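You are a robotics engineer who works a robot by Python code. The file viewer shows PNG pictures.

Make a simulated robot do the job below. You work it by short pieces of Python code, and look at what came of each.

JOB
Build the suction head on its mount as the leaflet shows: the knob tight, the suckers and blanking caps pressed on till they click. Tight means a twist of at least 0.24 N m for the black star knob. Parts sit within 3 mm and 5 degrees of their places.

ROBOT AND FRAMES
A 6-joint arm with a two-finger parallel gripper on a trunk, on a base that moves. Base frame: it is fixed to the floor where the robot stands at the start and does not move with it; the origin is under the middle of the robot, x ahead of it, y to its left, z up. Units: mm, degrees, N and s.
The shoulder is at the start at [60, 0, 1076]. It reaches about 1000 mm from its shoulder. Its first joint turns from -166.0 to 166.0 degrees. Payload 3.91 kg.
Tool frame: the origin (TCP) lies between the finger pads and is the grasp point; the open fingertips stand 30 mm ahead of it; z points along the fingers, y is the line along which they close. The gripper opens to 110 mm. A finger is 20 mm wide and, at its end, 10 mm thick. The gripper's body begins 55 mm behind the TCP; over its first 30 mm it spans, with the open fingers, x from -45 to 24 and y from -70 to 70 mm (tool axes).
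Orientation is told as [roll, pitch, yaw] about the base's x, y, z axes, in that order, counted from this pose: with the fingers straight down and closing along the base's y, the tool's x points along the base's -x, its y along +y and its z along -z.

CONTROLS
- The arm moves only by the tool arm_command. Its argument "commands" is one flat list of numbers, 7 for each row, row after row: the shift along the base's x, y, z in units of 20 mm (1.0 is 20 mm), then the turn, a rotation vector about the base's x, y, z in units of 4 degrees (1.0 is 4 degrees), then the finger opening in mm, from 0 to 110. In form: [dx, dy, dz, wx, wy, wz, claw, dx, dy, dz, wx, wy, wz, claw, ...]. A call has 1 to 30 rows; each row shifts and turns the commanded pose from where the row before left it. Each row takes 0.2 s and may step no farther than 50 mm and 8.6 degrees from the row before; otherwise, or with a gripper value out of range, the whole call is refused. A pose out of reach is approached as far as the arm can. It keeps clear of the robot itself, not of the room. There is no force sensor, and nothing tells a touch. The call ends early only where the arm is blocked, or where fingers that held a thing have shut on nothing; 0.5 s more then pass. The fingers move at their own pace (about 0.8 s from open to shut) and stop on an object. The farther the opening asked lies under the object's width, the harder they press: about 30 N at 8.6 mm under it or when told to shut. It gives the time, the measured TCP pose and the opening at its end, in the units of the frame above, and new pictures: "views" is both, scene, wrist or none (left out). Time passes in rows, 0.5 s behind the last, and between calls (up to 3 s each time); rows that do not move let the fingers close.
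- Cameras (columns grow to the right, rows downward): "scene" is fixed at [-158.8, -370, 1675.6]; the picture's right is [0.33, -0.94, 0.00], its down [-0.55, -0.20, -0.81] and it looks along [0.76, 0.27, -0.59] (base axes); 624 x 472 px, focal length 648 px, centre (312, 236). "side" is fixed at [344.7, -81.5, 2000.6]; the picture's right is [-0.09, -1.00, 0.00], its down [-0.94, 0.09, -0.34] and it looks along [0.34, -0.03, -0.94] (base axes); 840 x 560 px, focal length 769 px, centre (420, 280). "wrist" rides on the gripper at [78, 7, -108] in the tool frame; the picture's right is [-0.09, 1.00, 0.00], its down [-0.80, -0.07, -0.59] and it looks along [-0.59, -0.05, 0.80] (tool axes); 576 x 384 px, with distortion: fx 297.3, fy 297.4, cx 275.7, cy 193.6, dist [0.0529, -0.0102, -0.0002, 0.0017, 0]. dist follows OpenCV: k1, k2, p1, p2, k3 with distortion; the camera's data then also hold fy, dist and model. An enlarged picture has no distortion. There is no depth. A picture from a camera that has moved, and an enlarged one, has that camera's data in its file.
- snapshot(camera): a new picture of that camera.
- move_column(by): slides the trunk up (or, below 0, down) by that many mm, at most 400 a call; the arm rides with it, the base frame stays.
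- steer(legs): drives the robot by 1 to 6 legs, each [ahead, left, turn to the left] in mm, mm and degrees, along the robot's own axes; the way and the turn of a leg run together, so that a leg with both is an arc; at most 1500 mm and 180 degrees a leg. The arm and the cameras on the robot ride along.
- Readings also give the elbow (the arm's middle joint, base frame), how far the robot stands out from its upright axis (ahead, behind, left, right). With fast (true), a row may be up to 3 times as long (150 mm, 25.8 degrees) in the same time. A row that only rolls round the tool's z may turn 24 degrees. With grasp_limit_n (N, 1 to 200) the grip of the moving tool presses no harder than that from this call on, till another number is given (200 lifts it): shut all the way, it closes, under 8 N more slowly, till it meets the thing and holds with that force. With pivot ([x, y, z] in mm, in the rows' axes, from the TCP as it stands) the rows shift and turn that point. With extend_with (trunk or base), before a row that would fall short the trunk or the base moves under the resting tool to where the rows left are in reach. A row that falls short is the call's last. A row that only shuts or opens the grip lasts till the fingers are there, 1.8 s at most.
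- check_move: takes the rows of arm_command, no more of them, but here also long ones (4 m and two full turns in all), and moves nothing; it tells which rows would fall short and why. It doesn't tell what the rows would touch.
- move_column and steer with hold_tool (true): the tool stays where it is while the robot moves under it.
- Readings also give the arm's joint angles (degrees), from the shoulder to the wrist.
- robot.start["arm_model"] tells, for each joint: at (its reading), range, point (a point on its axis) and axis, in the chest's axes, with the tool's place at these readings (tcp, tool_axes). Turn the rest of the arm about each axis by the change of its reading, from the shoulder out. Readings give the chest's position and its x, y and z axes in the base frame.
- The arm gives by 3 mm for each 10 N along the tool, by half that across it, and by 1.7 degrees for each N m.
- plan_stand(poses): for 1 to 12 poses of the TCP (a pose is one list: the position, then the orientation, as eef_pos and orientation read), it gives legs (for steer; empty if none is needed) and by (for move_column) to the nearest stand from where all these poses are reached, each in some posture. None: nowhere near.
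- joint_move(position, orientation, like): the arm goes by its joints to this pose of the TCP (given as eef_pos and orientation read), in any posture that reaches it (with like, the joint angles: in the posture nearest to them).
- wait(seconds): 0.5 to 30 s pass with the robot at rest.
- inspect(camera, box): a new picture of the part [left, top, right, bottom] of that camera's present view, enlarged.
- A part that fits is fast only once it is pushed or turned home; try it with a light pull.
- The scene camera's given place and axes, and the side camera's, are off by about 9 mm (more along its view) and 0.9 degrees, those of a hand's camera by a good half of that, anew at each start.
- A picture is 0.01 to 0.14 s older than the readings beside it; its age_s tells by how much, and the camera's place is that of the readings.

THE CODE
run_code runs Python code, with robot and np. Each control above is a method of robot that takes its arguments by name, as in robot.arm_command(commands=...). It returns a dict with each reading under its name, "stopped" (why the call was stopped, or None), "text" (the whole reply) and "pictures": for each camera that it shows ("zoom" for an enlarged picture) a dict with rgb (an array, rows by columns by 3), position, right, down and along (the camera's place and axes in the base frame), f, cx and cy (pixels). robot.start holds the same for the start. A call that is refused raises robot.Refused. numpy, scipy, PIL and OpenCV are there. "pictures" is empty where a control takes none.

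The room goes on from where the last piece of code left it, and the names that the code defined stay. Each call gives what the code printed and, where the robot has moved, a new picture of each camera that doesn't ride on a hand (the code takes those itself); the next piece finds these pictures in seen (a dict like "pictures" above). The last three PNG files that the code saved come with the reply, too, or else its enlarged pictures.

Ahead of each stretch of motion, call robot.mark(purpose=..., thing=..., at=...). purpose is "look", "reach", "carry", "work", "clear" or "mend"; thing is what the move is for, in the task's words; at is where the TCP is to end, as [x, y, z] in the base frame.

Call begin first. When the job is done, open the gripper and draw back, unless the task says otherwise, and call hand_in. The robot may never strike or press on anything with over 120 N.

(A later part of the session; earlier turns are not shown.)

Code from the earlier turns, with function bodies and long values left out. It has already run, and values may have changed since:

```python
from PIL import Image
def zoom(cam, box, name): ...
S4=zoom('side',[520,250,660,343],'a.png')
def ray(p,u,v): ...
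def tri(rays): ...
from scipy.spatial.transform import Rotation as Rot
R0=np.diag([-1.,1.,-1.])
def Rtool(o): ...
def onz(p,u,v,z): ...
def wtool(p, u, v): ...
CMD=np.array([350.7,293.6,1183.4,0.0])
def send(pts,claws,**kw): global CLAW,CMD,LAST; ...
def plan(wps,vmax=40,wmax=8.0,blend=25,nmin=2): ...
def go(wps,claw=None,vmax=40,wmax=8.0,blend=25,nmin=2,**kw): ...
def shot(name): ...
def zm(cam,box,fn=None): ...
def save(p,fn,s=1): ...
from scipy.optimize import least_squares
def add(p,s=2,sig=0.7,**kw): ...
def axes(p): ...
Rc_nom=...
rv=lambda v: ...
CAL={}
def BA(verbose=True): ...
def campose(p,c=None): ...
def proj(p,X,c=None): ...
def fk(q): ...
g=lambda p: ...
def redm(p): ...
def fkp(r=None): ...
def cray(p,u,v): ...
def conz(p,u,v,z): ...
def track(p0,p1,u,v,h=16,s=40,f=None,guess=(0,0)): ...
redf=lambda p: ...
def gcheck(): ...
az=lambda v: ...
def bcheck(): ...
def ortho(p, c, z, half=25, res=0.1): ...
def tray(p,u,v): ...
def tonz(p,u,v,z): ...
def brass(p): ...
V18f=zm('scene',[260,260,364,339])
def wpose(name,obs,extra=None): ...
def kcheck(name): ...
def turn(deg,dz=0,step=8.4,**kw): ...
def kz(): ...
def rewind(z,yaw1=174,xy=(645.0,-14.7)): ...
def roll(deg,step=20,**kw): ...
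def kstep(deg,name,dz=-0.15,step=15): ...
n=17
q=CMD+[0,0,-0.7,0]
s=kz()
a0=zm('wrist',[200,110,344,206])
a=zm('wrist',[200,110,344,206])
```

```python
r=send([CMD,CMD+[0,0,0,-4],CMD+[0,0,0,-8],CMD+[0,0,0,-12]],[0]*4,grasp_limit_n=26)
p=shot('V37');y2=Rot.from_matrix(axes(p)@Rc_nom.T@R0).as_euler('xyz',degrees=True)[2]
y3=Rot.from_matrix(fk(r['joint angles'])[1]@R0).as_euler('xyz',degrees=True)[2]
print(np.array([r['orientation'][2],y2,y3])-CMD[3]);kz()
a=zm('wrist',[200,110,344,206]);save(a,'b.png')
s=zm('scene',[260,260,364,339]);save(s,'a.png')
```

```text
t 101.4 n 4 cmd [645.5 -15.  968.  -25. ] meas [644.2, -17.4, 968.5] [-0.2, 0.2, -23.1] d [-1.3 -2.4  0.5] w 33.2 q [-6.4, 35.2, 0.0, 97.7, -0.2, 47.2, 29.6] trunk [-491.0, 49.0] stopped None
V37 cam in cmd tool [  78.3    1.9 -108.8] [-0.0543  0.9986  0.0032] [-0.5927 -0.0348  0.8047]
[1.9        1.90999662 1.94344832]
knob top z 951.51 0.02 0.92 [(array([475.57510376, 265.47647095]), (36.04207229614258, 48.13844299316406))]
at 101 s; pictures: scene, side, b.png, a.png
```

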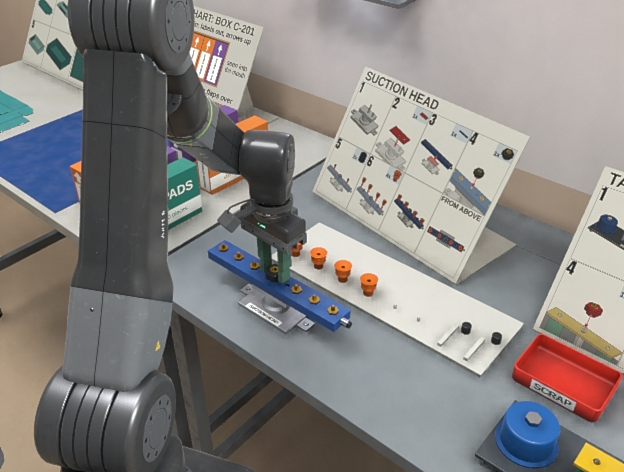

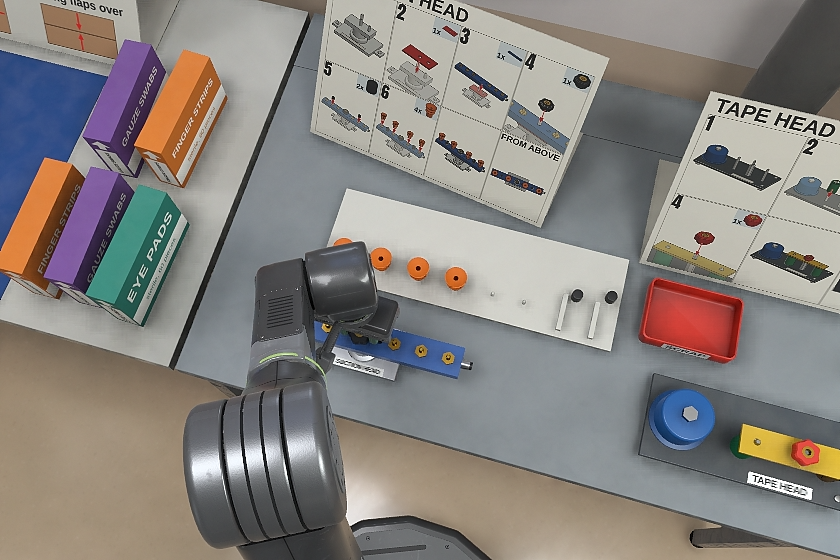

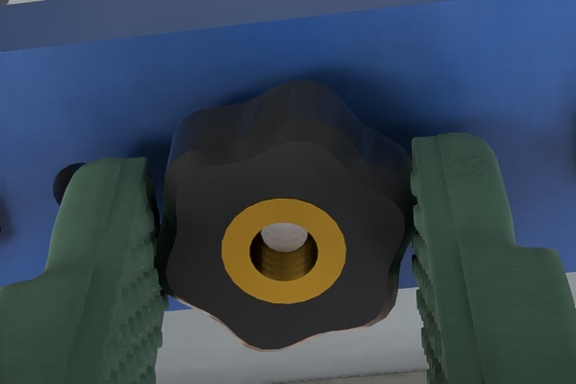

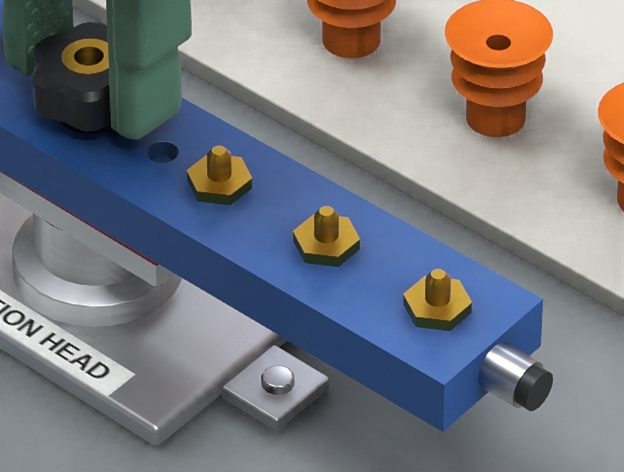

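```python
for u,v in [(262,260),(292,266),(214,474),(244,480),(452,310),(483,316),(408,526),(438,532)]:print(conz(S4,u,v,876.2).round(1))
print(CAL['P']['cap1'],CAL['P']['cap2'])
robot.mark(purpose='clear',thing='black star knob',at=[643,-17,1010])
send([CMD+[0,0,0,1.5]]*2,[46,46])
# re-base my bookkeeping of the commanded pose on the mean measured offset
CMD=CMD+[-2.1,-1.8,0.3,0]
robot.mark(purpose='reach',thing='blanking cap',at=[688.5,-350.8,902])
pts=plan([[643.4,-16.8,1012,-23.5],[688.5,-350.8,975,-103],[688.5,-350.8,925,-103]],vmax=40,wmax=8.4,blend=20)
send(pts,[46 if i<3 else 30 for i in range(len(pts))])
print(fkp().round(1))
shot('V38');V38a=zm('wrist',[180,70,375,200]);save(V38a,'a.png',2)
M_s1=zm('scene',[195,225,299,304],'b.png');M_s2=zm('scene',[260,260,364,339]);M_d1=zm('side',[235,275,375,368],'c.png')
```

```text
[ 694.8 -330.9  876.2]
[ 692.4 -338.3  876.2]
[ 639.3 -309.7  876.2]
[ 637.  -317.1  876.2]
[ 676.6 -377.3  876.2]
[ 674.2 -384.9  876.2]
[ 621.  -356.5  876.2]
[ 618.7 -363.7  876.2]
[ 688.68474692 -350.79916718  883.44669489] [ 681.16584135 -402.69815375  883.41781938]
t 102.9 n 2 cmd [645.5 -15.  968.  -23.5] meas [643.8, -16.3, 969.1] [0.2, -0.3, -23.2] d [-1.7 -1.3  1.1] w 46.4 q [-6.3, 35.0, 0.0, 97.9, 0.0, 46.7, 29.5] trunk [-491.0, 49.0] stopped None
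t 106.6 n 14 cmd [ 688.5 -350.8  925.  -103. ] meas [688.2, -351.4, 924.5] [0.0, -0.1, -102.4] d [-0.3 -0.6 -0.5] w 30.4 q [29.4, 54.1, 0.0, 68.8, 0.0, 57.0, 72.8] trunk [-491.0, 49.0] stopped None
[ 688.2 -349.8  925.4]
V38 cam in cmd tool [  77.6    5.5 -108.8] [-0.0754  0.9971  0.0011] [-0.5921 -0.0457  0.8046]
at 107 s; pictures: scene, side, a.png, b.png, c.png
```

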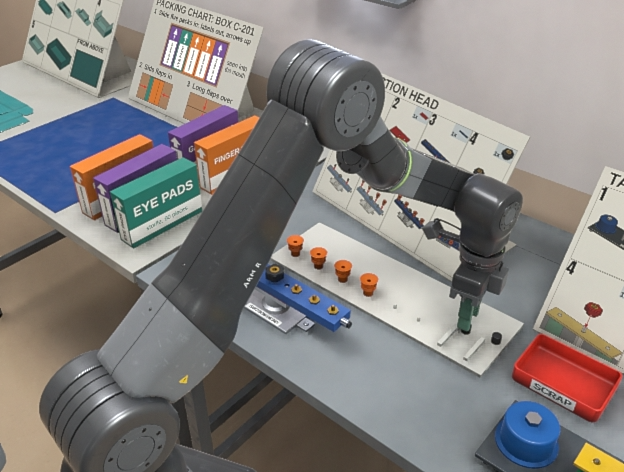

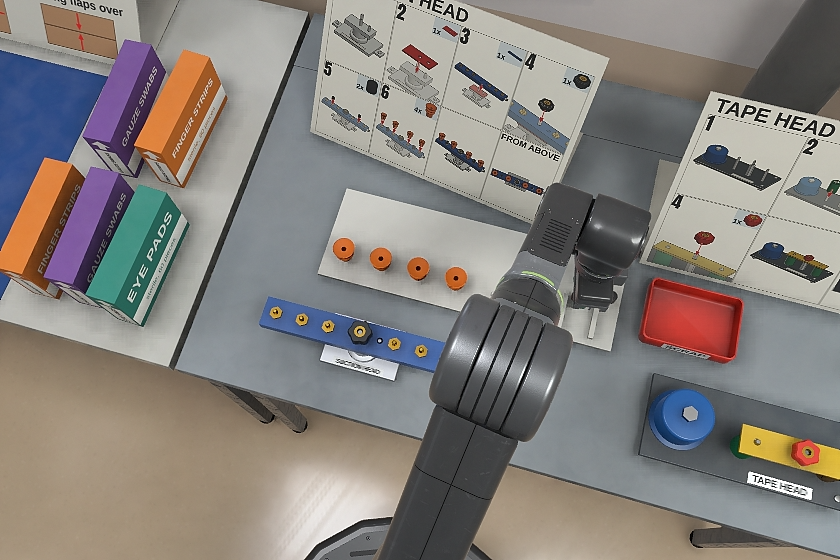

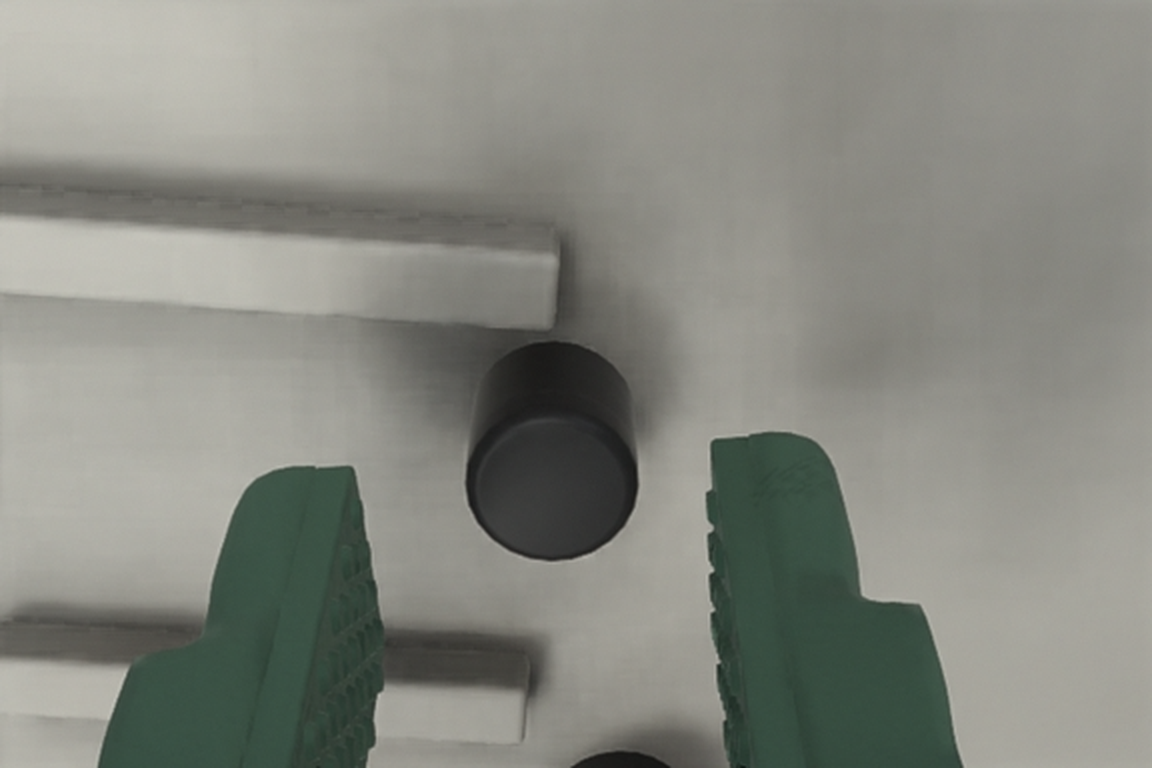

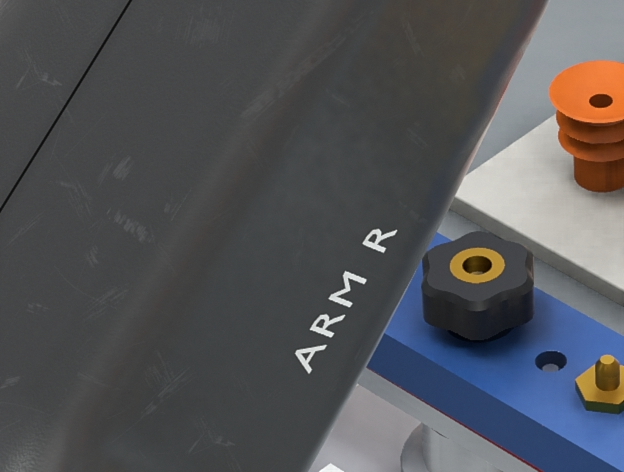

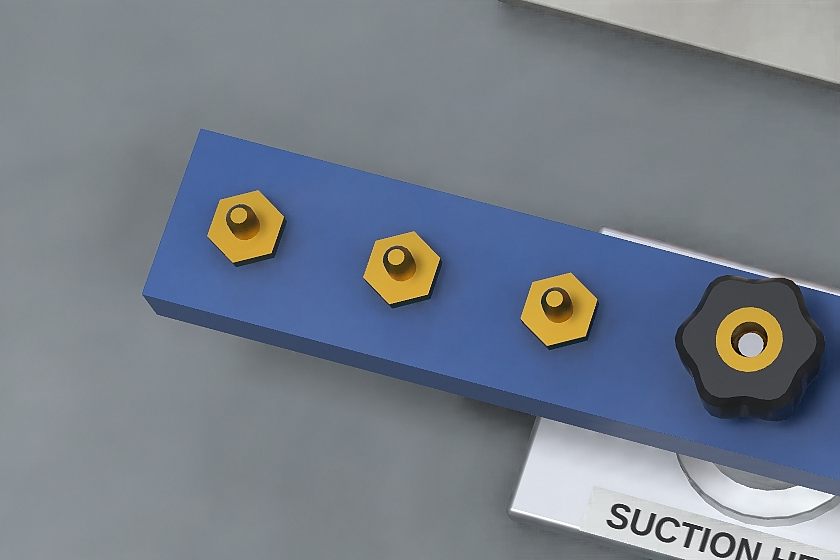

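```python
t,R=wpose('V38',[]);c=conz(V38a,552/2,486/2,883.4);print(c,(c-t)@R)
for n,u,v in [('M6',238,215),('M5',396,257),('M4',554.5,299)]:print(n,conz(M_d1,u,v,944.3).round(2))
for n in ['M1','M2','M3']:
    a=proj(V18f,CAL['P'][n]);u=track(V18f,M_s2,a[0],a[1]+15,h=30,s=10);print(n,np.round(u[0]-a[0],2),np.round(u[1]-a[1]-15,2))
go([[CMD[0]+0.5*(c[0]-t[0]),CMD[1]+0.5*(c[1]-t[1]),901,-103]],vmax=10,claw=27)
print(fkp().round(1))
shot('V39');V39a=zm('wrist',[200,110,344,206]);save(V39a,'a.png',2)
```

```text
wpose V38 [ 688.08 -350.51  925.28] dx [0. 0. 0. 0. 0. 0.] res []
[ 688.81103881 -351.03013843  883.4       ] [-0.34328523  0.88187796 41.87507256]
M6 [687.9  104.52 944.3 ]
M5 [673.6   66.95 944.3 ]
M4 [659.38  29.52 944.3 ]
M1 0.04 0.37
M2 0.07 0.29
M3 0.08 0.24
t 107.9 n 5 cmd [ 688.9 -351.1  901.  -103. ] meas [689.6, -352.4, 902.6] [-0.1, 0.1, -102.8] d [ 0.7 -1.3  1.6] w 27.2 q [29.5, 56.3, 0.0, 68.7, 0.0, 55.1, 73.2] trunk [-491.0, 49.0] stopped None
[ 688.8 -351.3  903. ]
V39 cam in cmd tool [  77.1    7.4 -110.8] [-0.0843  0.9964  0.003 ] [-0.5915 -0.0526  0.8046]
at 108 s; pictures: scene, side, a.png
```

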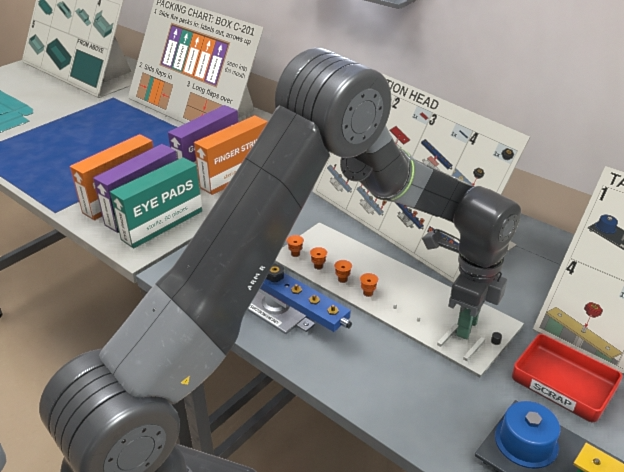

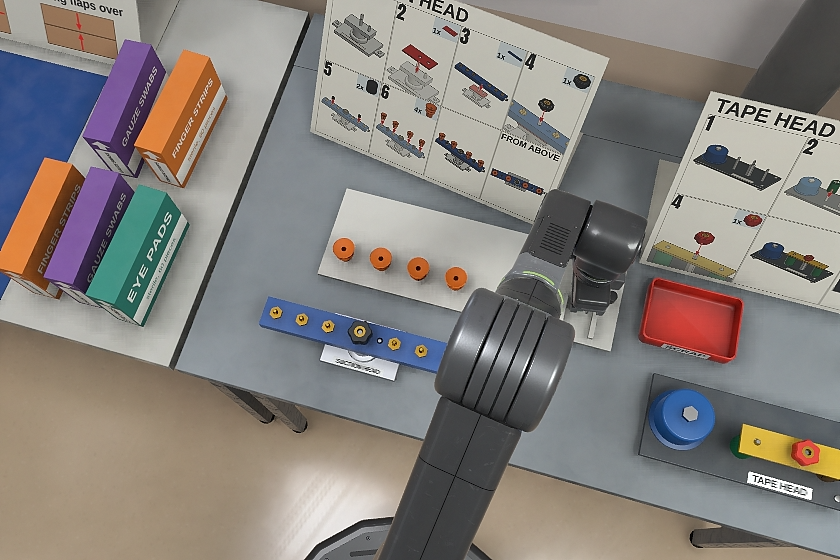

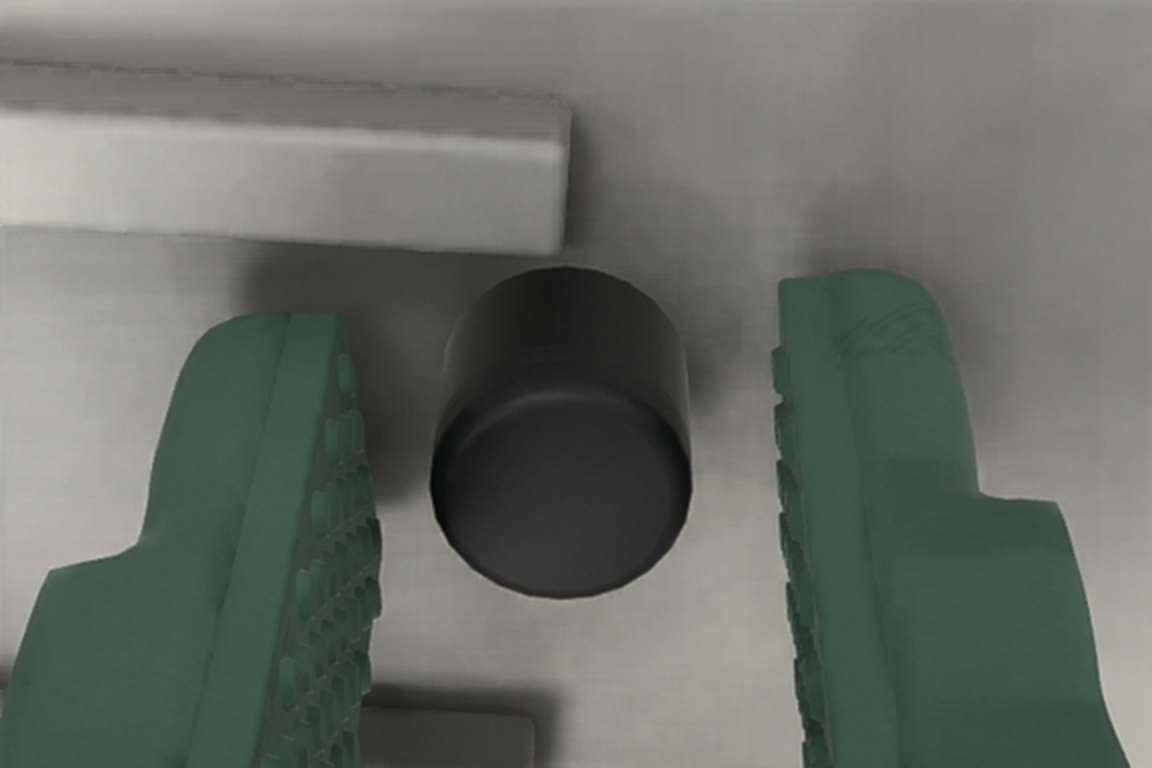

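```python
q=CMD+[-0.4,0.2,-1,0]
send([q,q],[27,0],grasp_limit_n=200)
print(fkp().round(1));shot('V40');V40a=zm('wrist',[200,110,344,206]);wpose('V40',[])
M={n:CAL['P'][n].copy() for n in ['M1','M2','M3','M4','M5']};M['M6']=np.array([687.8,104.45,944.3])
robot.mark(purpose='carry',thing='blanking cap',at=[673.6,67,969])
go([CMD+[0,0,85,0],[673.6,67,1012,-140],[673.6,67,984,-140]],vmax=40,blend=30)
print(fkp().round(1))
shot('V41');V41a=zm('wrist',[200,110,344,206]);save(V41a,'a.png',2)
V41b=zm('wrist',[130,20,430,240]);save(V41b,'b.png',2)
V41s=zm('scene',[195,205,299,284]);save(V41s,'c.png',2)
```

```text
t 108.8 n 2 cmd [ 688.5 -350.9  900.  -103. ] meas [688.3, -353.4, 901.1] [-0.2, 0.1, -102.8] d [-0.2 -2.5  1.1] w 15.8 q [29.5, 56.4, 0.0, 68.7, 0.1, 55.0, 73.1] trunk [-491.0, 49.0] stopped None
[ 689.  -351.   901.9]
V40 cam in cmd tool [  77.4    7.7 -110.2] [-0.084   0.9964  0.003 ] [-0.5905 -0.0523  0.8054]
wpose V40 [ 688.79 -351.71  901.72] dx [0. 0. 0. 0. 0. 0.] res []
t 112.8 n 15 cmd [ 673.6   67.   984.  -140. ] meas [675.2, 66.7, 982.1] [0.2, 0.1, -139.7] d [ 1.6 -0.3 -1.9] w 15.8 q [-16.0, 37.0, 0.0, 91.1, -0.1, 51.7, 155.6] trunk [-491.0, 49.0] stopped None
[674.   66.1 982.6]
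V41 cam in cmd tool [  77.6    8.8 -106.4] [-0.083   0.9965 -0.0015] [-0.5905 -0.048   0.8056]
at 113 s; pictures: scene, side, a.png, b.png, c.png
```

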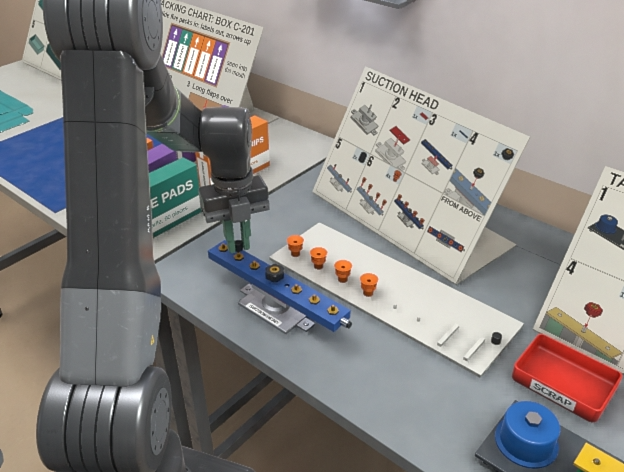

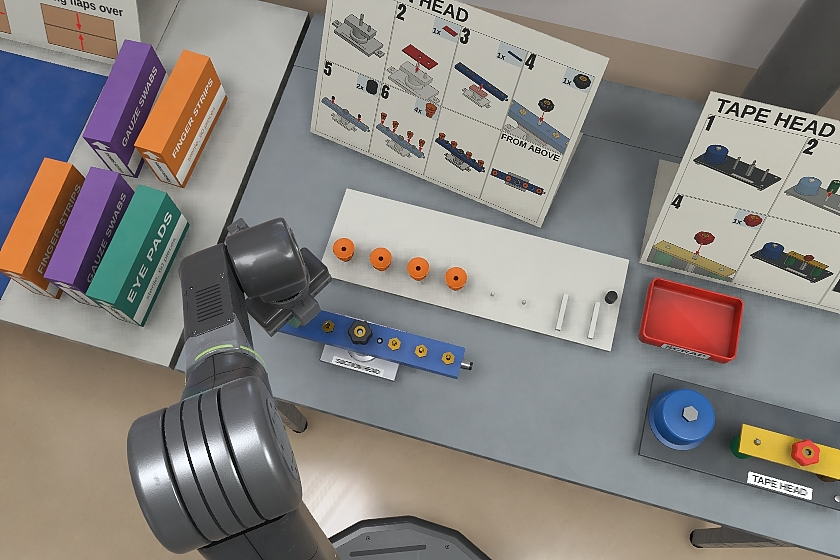

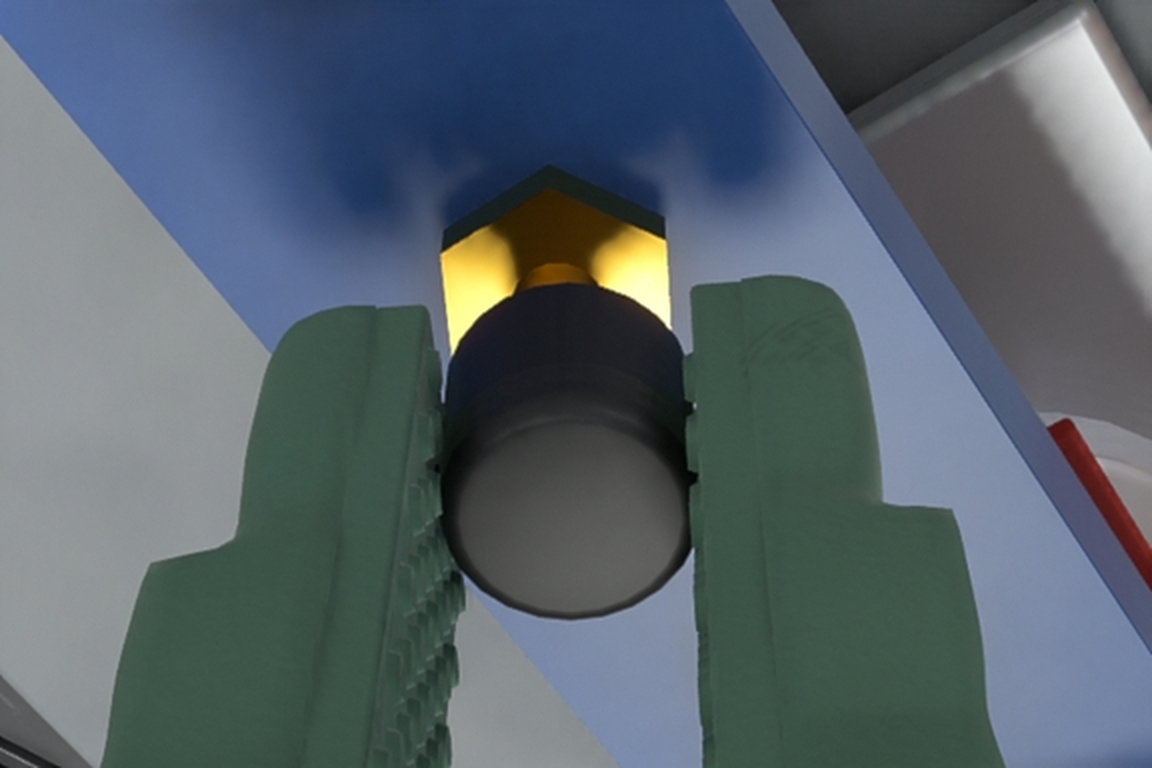

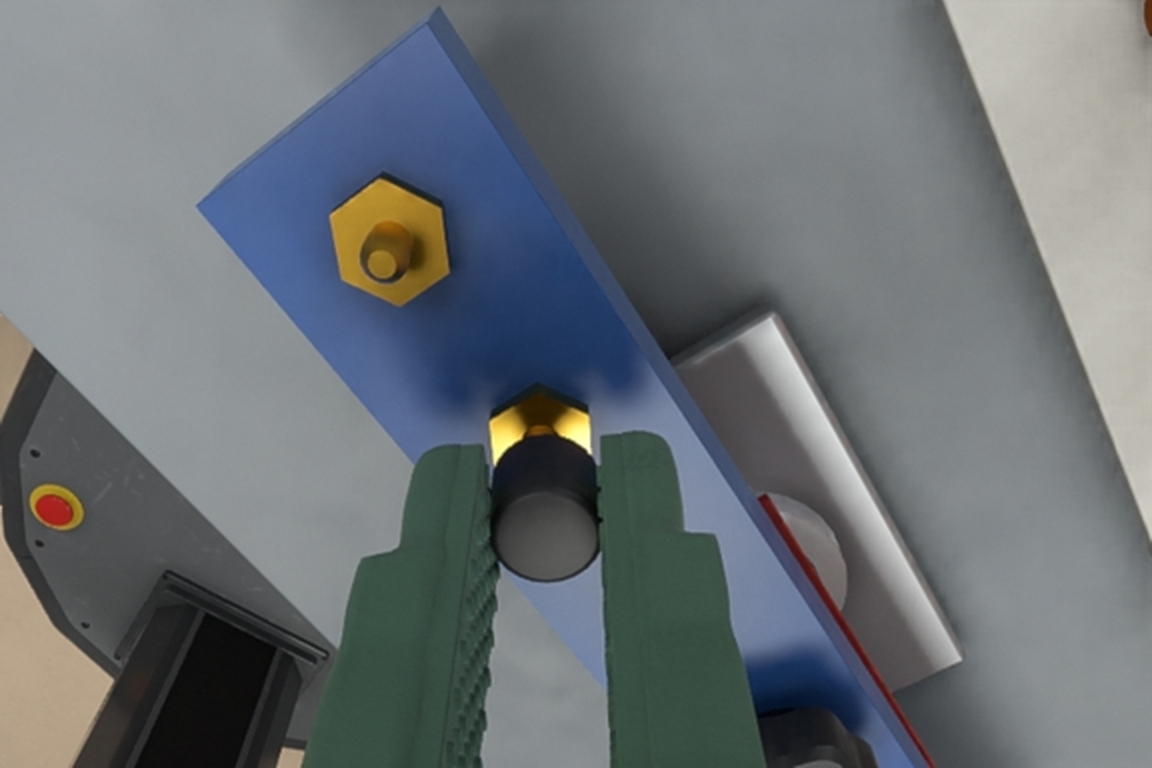

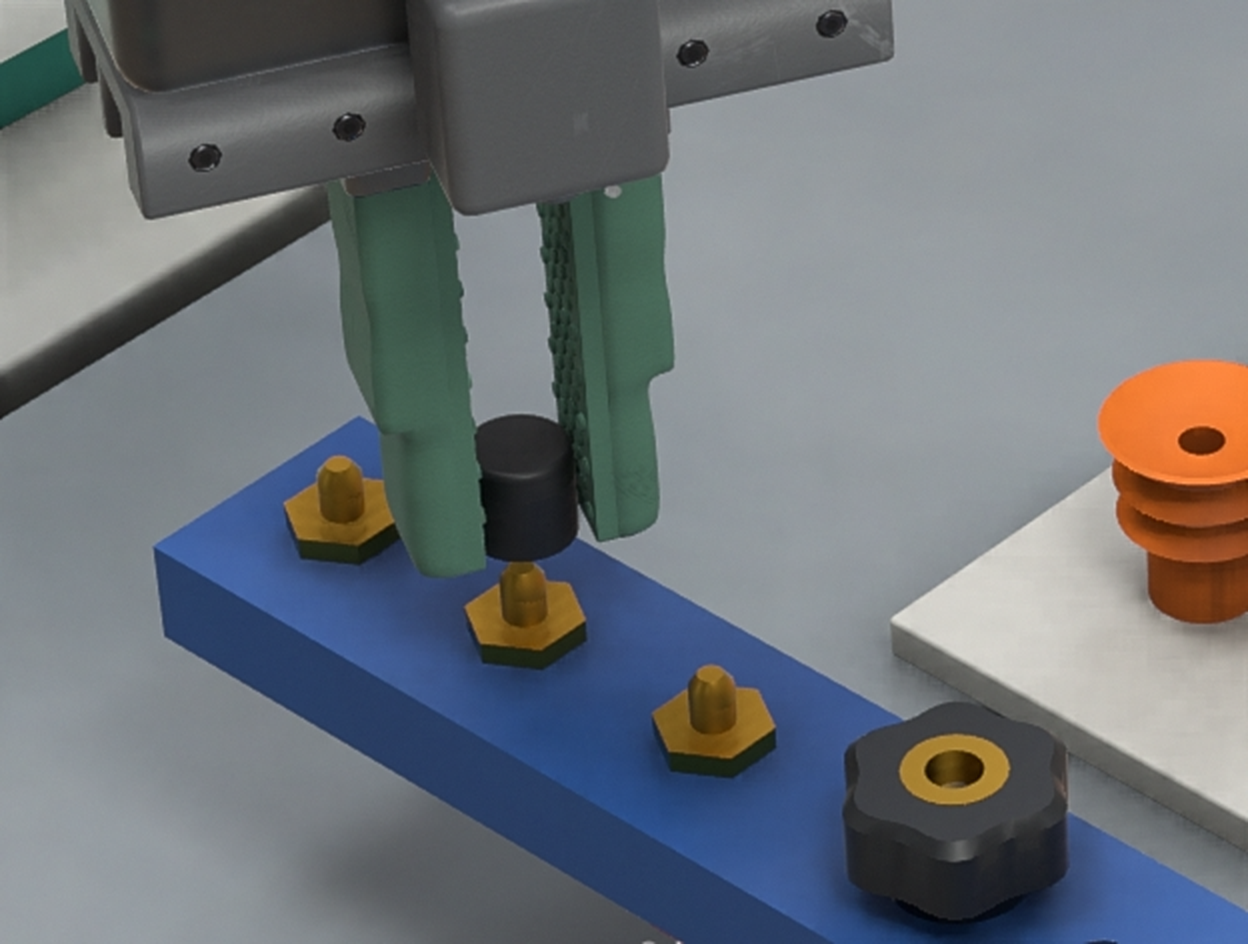

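```python
Bc=(M['M3']+M['M4']+M['M2']+M['M5'])/4;ub=(M['M6']-M['M1']);ub[2]=0;ub/=np.linalg.norm(ub);vb=np.array([ub[1],-ub[0],0])
def bar(a,b,z):return np.r_[(Bc+a*ub+b*vb)[:2],z]
print(Bc,az(ub))
for n,(u,v) in dict(c1=(360,416),c2=(154,548)).items():
    X=bar(150,22 if n=='c1' else -22,931);print(n,tri([cray(V41s,u/2,v/2),(X,np.array([0,0,1.]))]))
t,R=wpose('V41',[(V41b,M['M6'],381.5/2,264.5/2),(V41b,bar(150,22,931),428/2,22/2),(V41b,bar(150,-22,931),196/2,206/2)])
hb=conz(V41a,549/2,165/2,931);print('hex bottom vertex',hb-M['M5'],np.linalg.norm((hb-M['M5'])[:2]),az(hb-M['M5']))
print(tri([cray(V41a,549/2,188/2),(hb,np.array([0,0,1.]))]))
def circfit(pts,x0,free_r=False):
    # pts: (pic,u,v,h,r): point lies on a level circle of radius r at height h above the part's bottom centre
    def res(x):
        return [np.linalg.norm(conz(p,u,v,x[2]+h)[:2]-x[:2])-r for p,u,v,h,r in pts]
    so=least_squares(res,x0);print('circfit',so.x.round(2),np.round(so.fun,2));return so.x
X=circfit([(V41a,563/2,283/2,0,8.2),(V41a,570/2,619/2,14.5,7.95),(V41a,442/2,505/2,14,8.2),(V41s,522/2,415/2,14.7,7.8),(V41s,526/2,562/2,0,8.2),(V41s,578/2,525/2,0,8.2)],M['M5']+[0,0,5])
print(X-M['M5'],(X-t)@R)
```

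```text
[641.77370965 -17.13620984 944.30289837] 69.27551937632646
c1 (array([715.50173178, 115.24560172, 931.01354164]), [np.float64(0.14511026163397397), np.float64(0.14511026163400365)])
c2 (array([674.35400221, 130.81728228, 930.80173038]), [np.float64(0.14664999449102611), np.float64(0.14664999449092883)])
wpose V41 [674.46  66.21 982.43] dx [-0.1   0.2   0.03  0.01  0.    0.01] res [ 0.6  0.1 -0.6 -0.  -0.1 -0.1]
hex bottom vertex [  7.28641928   5.98995538 -13.30440374] 9.432469001318506 39.42263882484732
(array([680.87720874,  73.00621032, 934.92718917]), [np.float64(0.03949703627588454), np.float64(0.039497036275786164)])
circfit [675.36  66.73 950.88] [ 0.52  0.45 -0.01  0.63  0.7  -0.03]
[ 1.79080855 -0.31913441  6.57302823] [ 0.94391905  0.12956955 31.55686159]
at 113 s; pictures: none, as the robot has not moved
```

```python
for H in (15.5,16,16.4):
    X=circfit([(V41a,563/2,283/2,0,8.25),(V41a,570/2,619/2,H-.5,8.),(V41a,442/2,505/2,H-1,8.25),(V41s,522/2,415/2,H-.3,7.85),(V41s,526/2,562/2,0,8.25),(V41s,578/2,525/2,0,8.25)],M['M5']+[0,0,5])
    print(H,X-M['M5'],(X-t)@R)
CT=(X-t)@R
t0,R0_=CAL['T']['V40'];print('at pickup',t0+R0_@CT)
```

```text
circfit [675.37  66.76 950.6 ] [ 0.3   0.27 -0.09  0.27  0.31 -0.1 ]
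15.5 [ 1.80407274 -0.2924393   6.29320979] [ 0.97065037  0.11728613 31.83672135]
circfit [675.38  66.78 950.32] [ 0.14  0.13 -0.11 -0.04 -0.03 -0.1 ]
16 [ 1.81469563 -0.27109697  6.01685867] [ 0.99191358  0.10738382 32.11310533]
circfit [675.39  66.79 950.1 ] [ 0.01  0.02 -0.13 -0.29 -0.3  -0.09]
16.4 [ 1.82433771 -0.25613729  5.79593692] [ 1.00842979  0.10181455 32.33405641]
at pickup [ 689.0097497  -350.65125236  869.39160827]
at 113 s; pictures: none, as the robot has not moved
```

```python
class Trk:
    """re-measures the tool pose by tracking landmarks from a reference shot"""
    def __init__(s,w,wbox,wpts,sc_,sbox,tpts,part,target):
        s.__dict__.update(locals());s.n=0;s.name=w['shot']
    def __call__(s):
        s.n+=1;name='%s_%d'%(s.name,s.n);shot(name);w=zm('wrist',s.wbox);c=zm('scene',s.sbox);t,R=wpose(name,[])
        obs=[];ex=[]
        for X in s.wpts:
            a=proj(s.w,X)
            try:u=track(s.w,w,*a,h=9,s=9,guess=proj(w,X)-a)
            except Exception as e:continue
            if u[2]>.85:obs.append((w,X,u[0],u[1]))
        t0,Ra=CAL['T'][s.name]
        for X,h in s.tpts:
            a=proj(s.sc_,t0+Ra@X)
            try:u=track(s.sc_,c,*a,h=h,s=10,guess=proj(c,t+R@X)-a)
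            except Exception as e:continue
            if u[2]>.8:ex.append((c,X,u[0],u[1]))
        t,R=wpose(name,obs,ex);d=t+R@s.part-s.target
        print('used',len(obs),len(ex),'PART-TARGET',d.round(2),'tcp-cmd',(t-CMD[:3]).round(2));s.lw=w;s.ls=c
        return d
CT=np.array([1.0,0.1,32.15])
tk=Trk(V41b,[130,20,430,240],[M['M6'],bar(150,22,931),bar(150,-22,931)],V41s,[195,205,299,284],[(CT-[0,0,12],18)],CT,M['M5'])
go([CMD+[-1.9,0.3,-3.5,0]],vmax=4)
d=tk();save(tk.ls,'a.png')
```

```text
t 114.5 n 3 cmd [ 671.7   67.3  980.5 -140. ] meas [672.2, 66.9, 979.2] [0.2, 0.1, -139.7] d [ 0.5 -0.4 -1.3] w 15.8 q [-16.2, 36.9, 0.0, 91.8, -0.2, 51.1, 155.8] trunk [-491.0, 49.0] stopped None
V41_1 cam in cmd tool [  78.     6.7 -108.9] [-0.0824  0.9966 -0.0036] [-0.5907 -0.0458  0.8056]
wpose V41_1 [671.4   66.79 980.35] dx [0. 0. 0. 0. 0. 0.] res []
wpose V41_1 [671.22  66.91 980.11] dx [-0.18  0.12 -0.24  0.01  0.01  0.01] res [-0.2 -0.3 -0.2  0.2 -0.5 -0.2]
used 2 1 PART-TARGET [-1.41  0.41  3.66] tcp-cmd [-0.48 -0.39 -0.39]
at 115 s; pictures: scene, side, a.png
```

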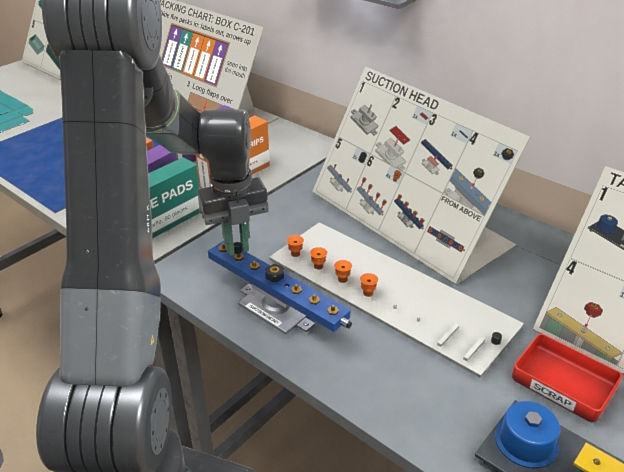

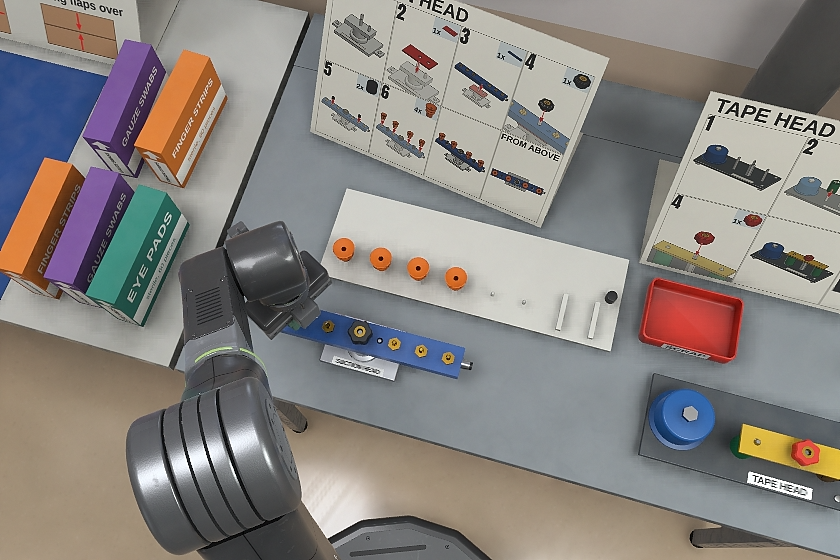

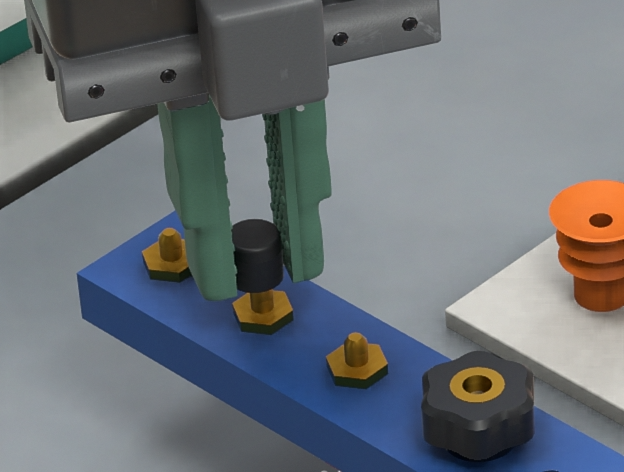

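```python
send([CMD+[1.0,-0.3,-1.5,0],CMD+[1.0,-0.3,-3.0,0],CMD+[1.0,-0.3,-4.0,0]],[0]*3)
d=tk();save(tk.ls,'a.png')
```

```text
t 115.2 n 3 cmd [ 672.7   67.   976.5 -140. ] meas [672.6, 67.0, 975.4] [0.2, 0.1, -139.7] d [-0.1  0.  -1.1] w 15.8 q [-16.1, 37.3, 0.0, 91.9, -0.2, 50.7, 155.8] trunk [-491.0, 49.0] stopped None
V41_2 cam in cmd tool [  77.6    4.6 -108.3] [-0.0812  0.9967 -0.0028] [-0.5911 -0.0459  0.8053]
wpose V41_2 [671.37  66.65 976.4 ] dx [0. 0. 0. 0. 0. 0.] res []
wpose V41_2 [671.58  66.97 976.71] dx [0.21 0.33 0.31 0.01 0.   0.01] res [-0.  -0.1 -0.3  0.1 -0.3  0.1]
used 2 1 PART-TARGET [-1.06  0.48  0.26] tcp-cmd [-1.12 -0.03  0.21]
at 115 s; pictures: scene, side, a.png
```

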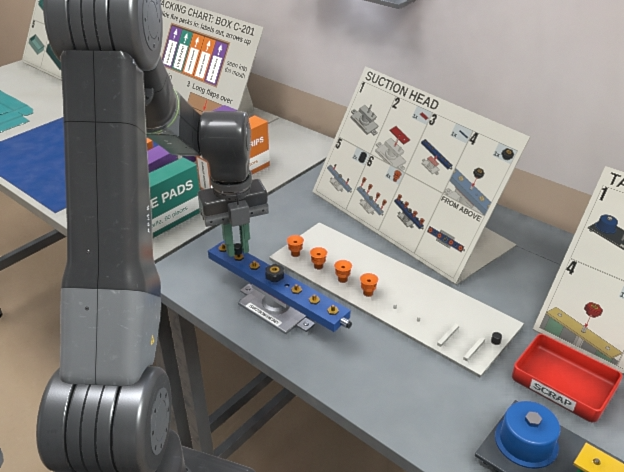

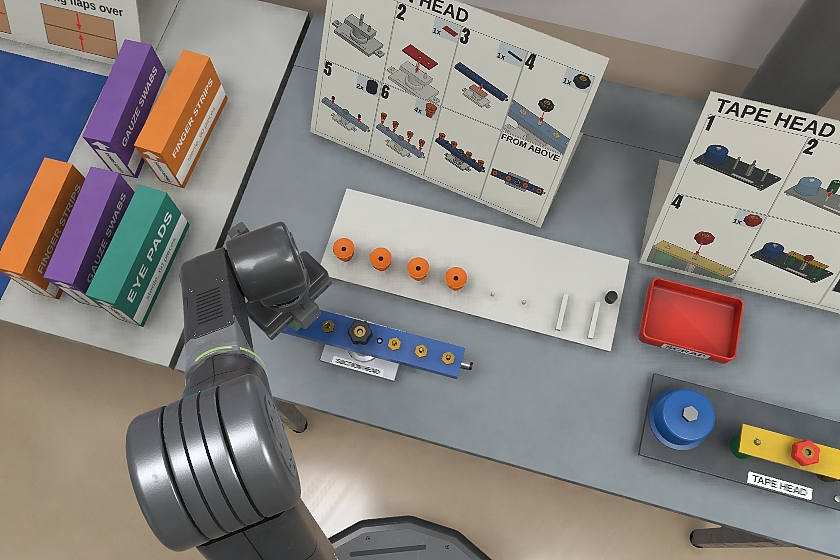

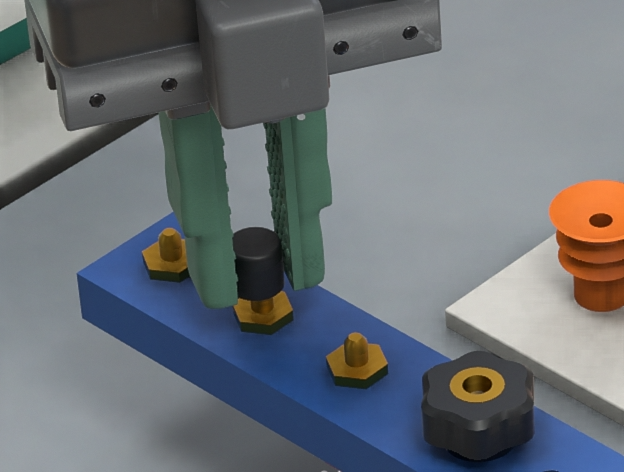

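```python
robot.mark(purpose='work',thing='blanking cap',at=[672.7,66.5,967])
send([CMD+[0.8,-0.3,z,0] for z in (-0.5,-2.5,-5,-7.5,-10)],[0]*5)
d=tk();save(tk.ls,'a.png')
a=zm('wrist',[200,110,344,206]);save(a,'b.png');print(track(V41a,a,285,270,h=50,s=20))
```

```text
t 116.5 n 5 cmd [ 673.5   66.7  966.5 -140. ] meas [672.6, 66.3, 967.5] [0.2, 0.1, -139.7] d [-0.9 -0.4  1. ] w 15.8 q [-16.0, 38.3, 0.0, 92.0, -0.2, 49.5, 155.7] trunk [-491.0, 49.0] stopped None
V41_3 cam in cmd tool [  76.8    6.6 -110.6] [-0.0817  0.9967 -0.0039] [-0.5922 -0.0454  0.8046]
wpose V41_3 [672.6   65.71 968.21] dx [0. 0. 0. 0. 0. 0.] res []
wpose V41_3 [672.56  66.38 968.22] dx [-0.04  0.67  0.01  0.01  0.01  0.01] res [ 0.3 -0.5 -0.3  0.5 -0.4 -0.1 -0.4  0.1]
used 3 1 PART-TARGET [-0.09 -0.15 -8.24] tcp-cmd [-0.94 -0.32  1.72]
(np.float64(284.9676180817187), np.float64(270.02682995796204), np.float32(0.99525386))
at 117 s; pictures: scene, side, a.png, b.png
```

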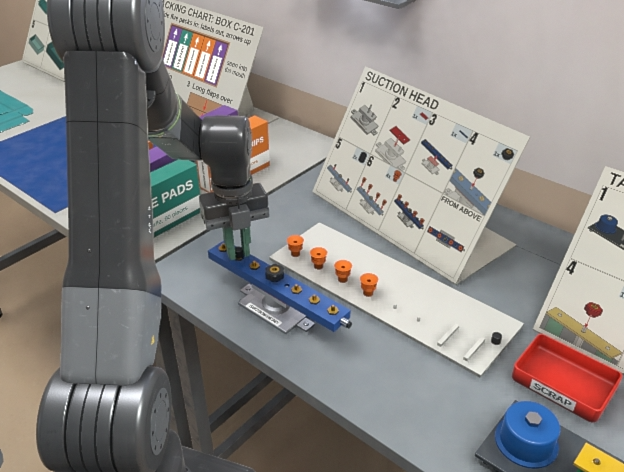

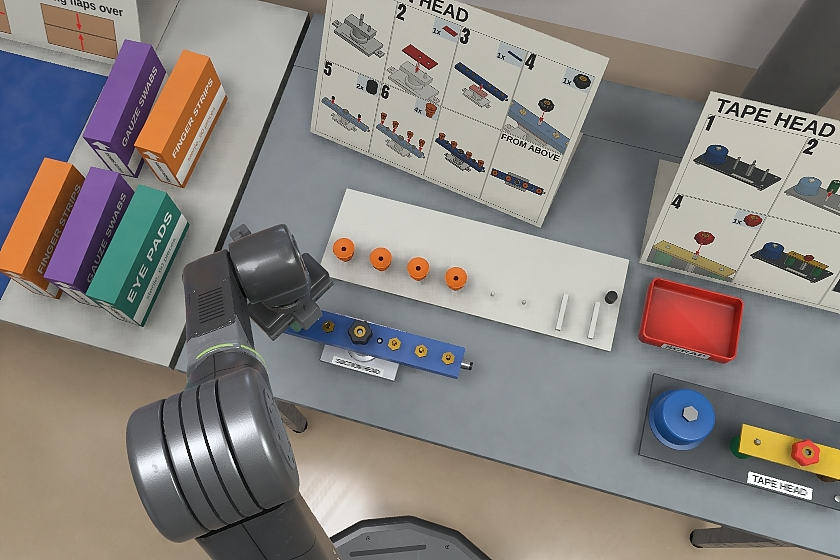

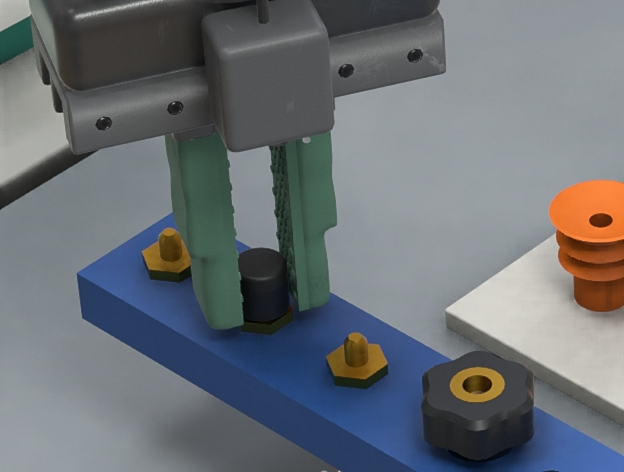

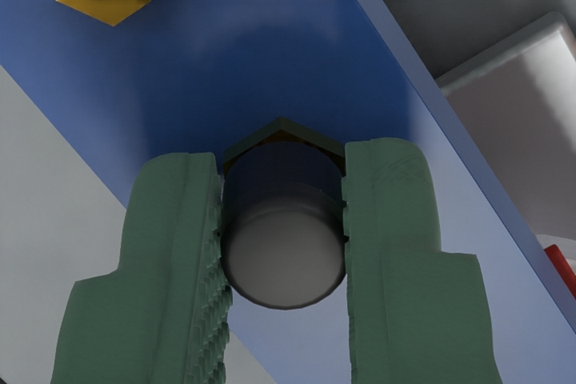

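```python
send([CMD+[0,0,z,0] for z in (-2,-4,-5.5)],[0]*3)
d=tk();save(tk.ls,'a.png')
a=zm('wrist',[200,110,344,206]);save(a,'b.png');print(track(V41a,a,285,270,h=50,s=20))
```

```text
t 117.4 n 3 cmd [ 673.5   66.7  961.  -140. ] meas [673.1, 66.9, 968.1] [0.5, 0.2, -139.7] d [-0.4  0.2  7.1] w 15.8 q [-16.1, 38.5, 0.0, 92.0, -0.3, 49.1, 155.8] trunk [-491.0, 49.0] stopped None
V41_4 cam in cmd tool [  76.5    6.2 -115.9] [-0.083   0.9965 -0.0061] [-0.5896 -0.0441  0.8065]
wpose V41_4 [673.23  66.29 967.48] dx [0. 0. 0. 0. 0. 0.] res []
wpose V41_4 [672.67  66.47 967.13] dx [-0.56  0.17 -0.35  0.01  0.01  0.02] res [ 0.2 -0.7 -0.3  0.5 -0.4  0.2 -0.6 -0.2]
used 3 1 PART-TARGET [ 0.15 -0.1  -9.32] tcp-cmd [-0.83 -0.23  6.13]
(np.float64(284.68909057974815), np.float64(270.1691381186247), np.float32(0.9925023))
at 117 s; pictures: scene, side, a.png, b.png
```

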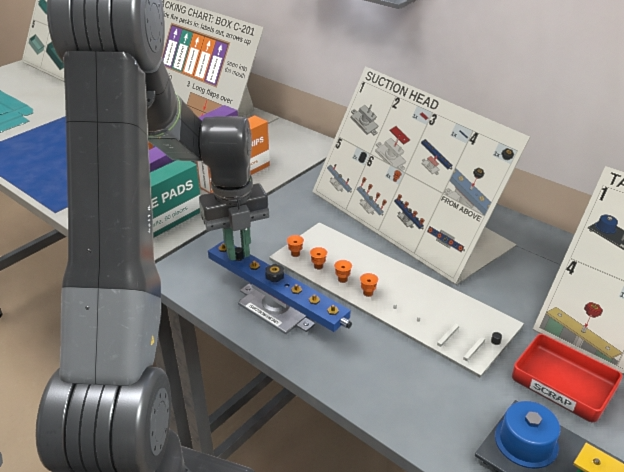

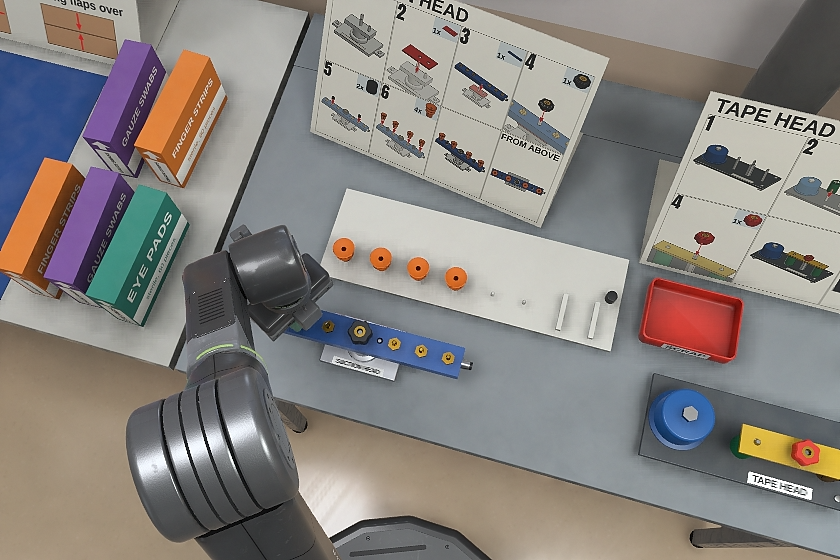

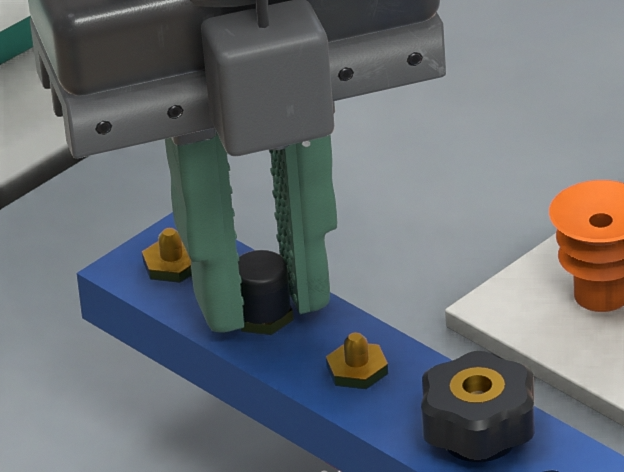

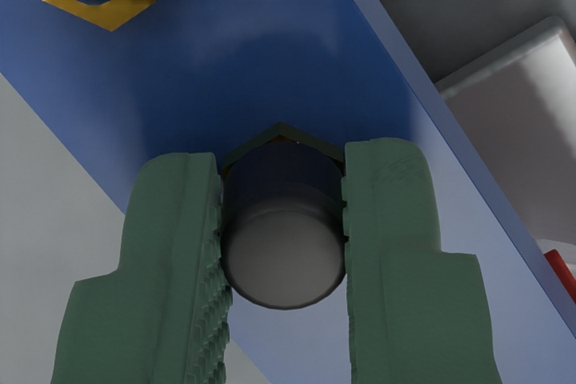

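```python
send([CMD+[0,0,z,0] for z in (4,6.5,8.0)],[0]*3)
d=tk();save(tk.ls,'a.png')
a=zm('wrist',[200,110,344,206]);save(a,'b.png');print(track(V41a,a,285,270,h=50,s=20))
```

```text
t 118.2 n 3 cmd [ 673.5   66.7  969.  -140. ] meas [673.2, 67.0, 968.1] [0.2, 0.0, -139.7] d [-0.3  0.3 -0.9] w 15.8 q [-16.1, 38.3, 0.0, 92.1, -0.3, 49.4, 155.8] trunk [-491.0, 49.0] stopped None
V41_5 cam in cmd tool [  78.4    7.3 -106.5] [-0.0825  0.9965 -0.0049] [-0.5919 -0.045   0.8048]
wpose V41_5 [672.93  66.22 967.8 ] dx [0. 0. 0. 0. 0. 0.] res []
wpose V41_5 [672.82  66.45 967.15] dx [-0.11  0.23 -0.66  0.    0.01  0.01] res [ 0.2 -0.9 -0.2  0.7 -0.3 -0.  -0.4 -0.1]
used 3 1 PART-TARGET [ 0.16 -0.1  -9.31] tcp-cmd [-0.68 -0.25 -1.85]
(np.float64(284.6416745185852), np.float64(270.28329205513), np.float32(0.98976064))
at 118 s; pictures: scene, side, a.png, b.png
```

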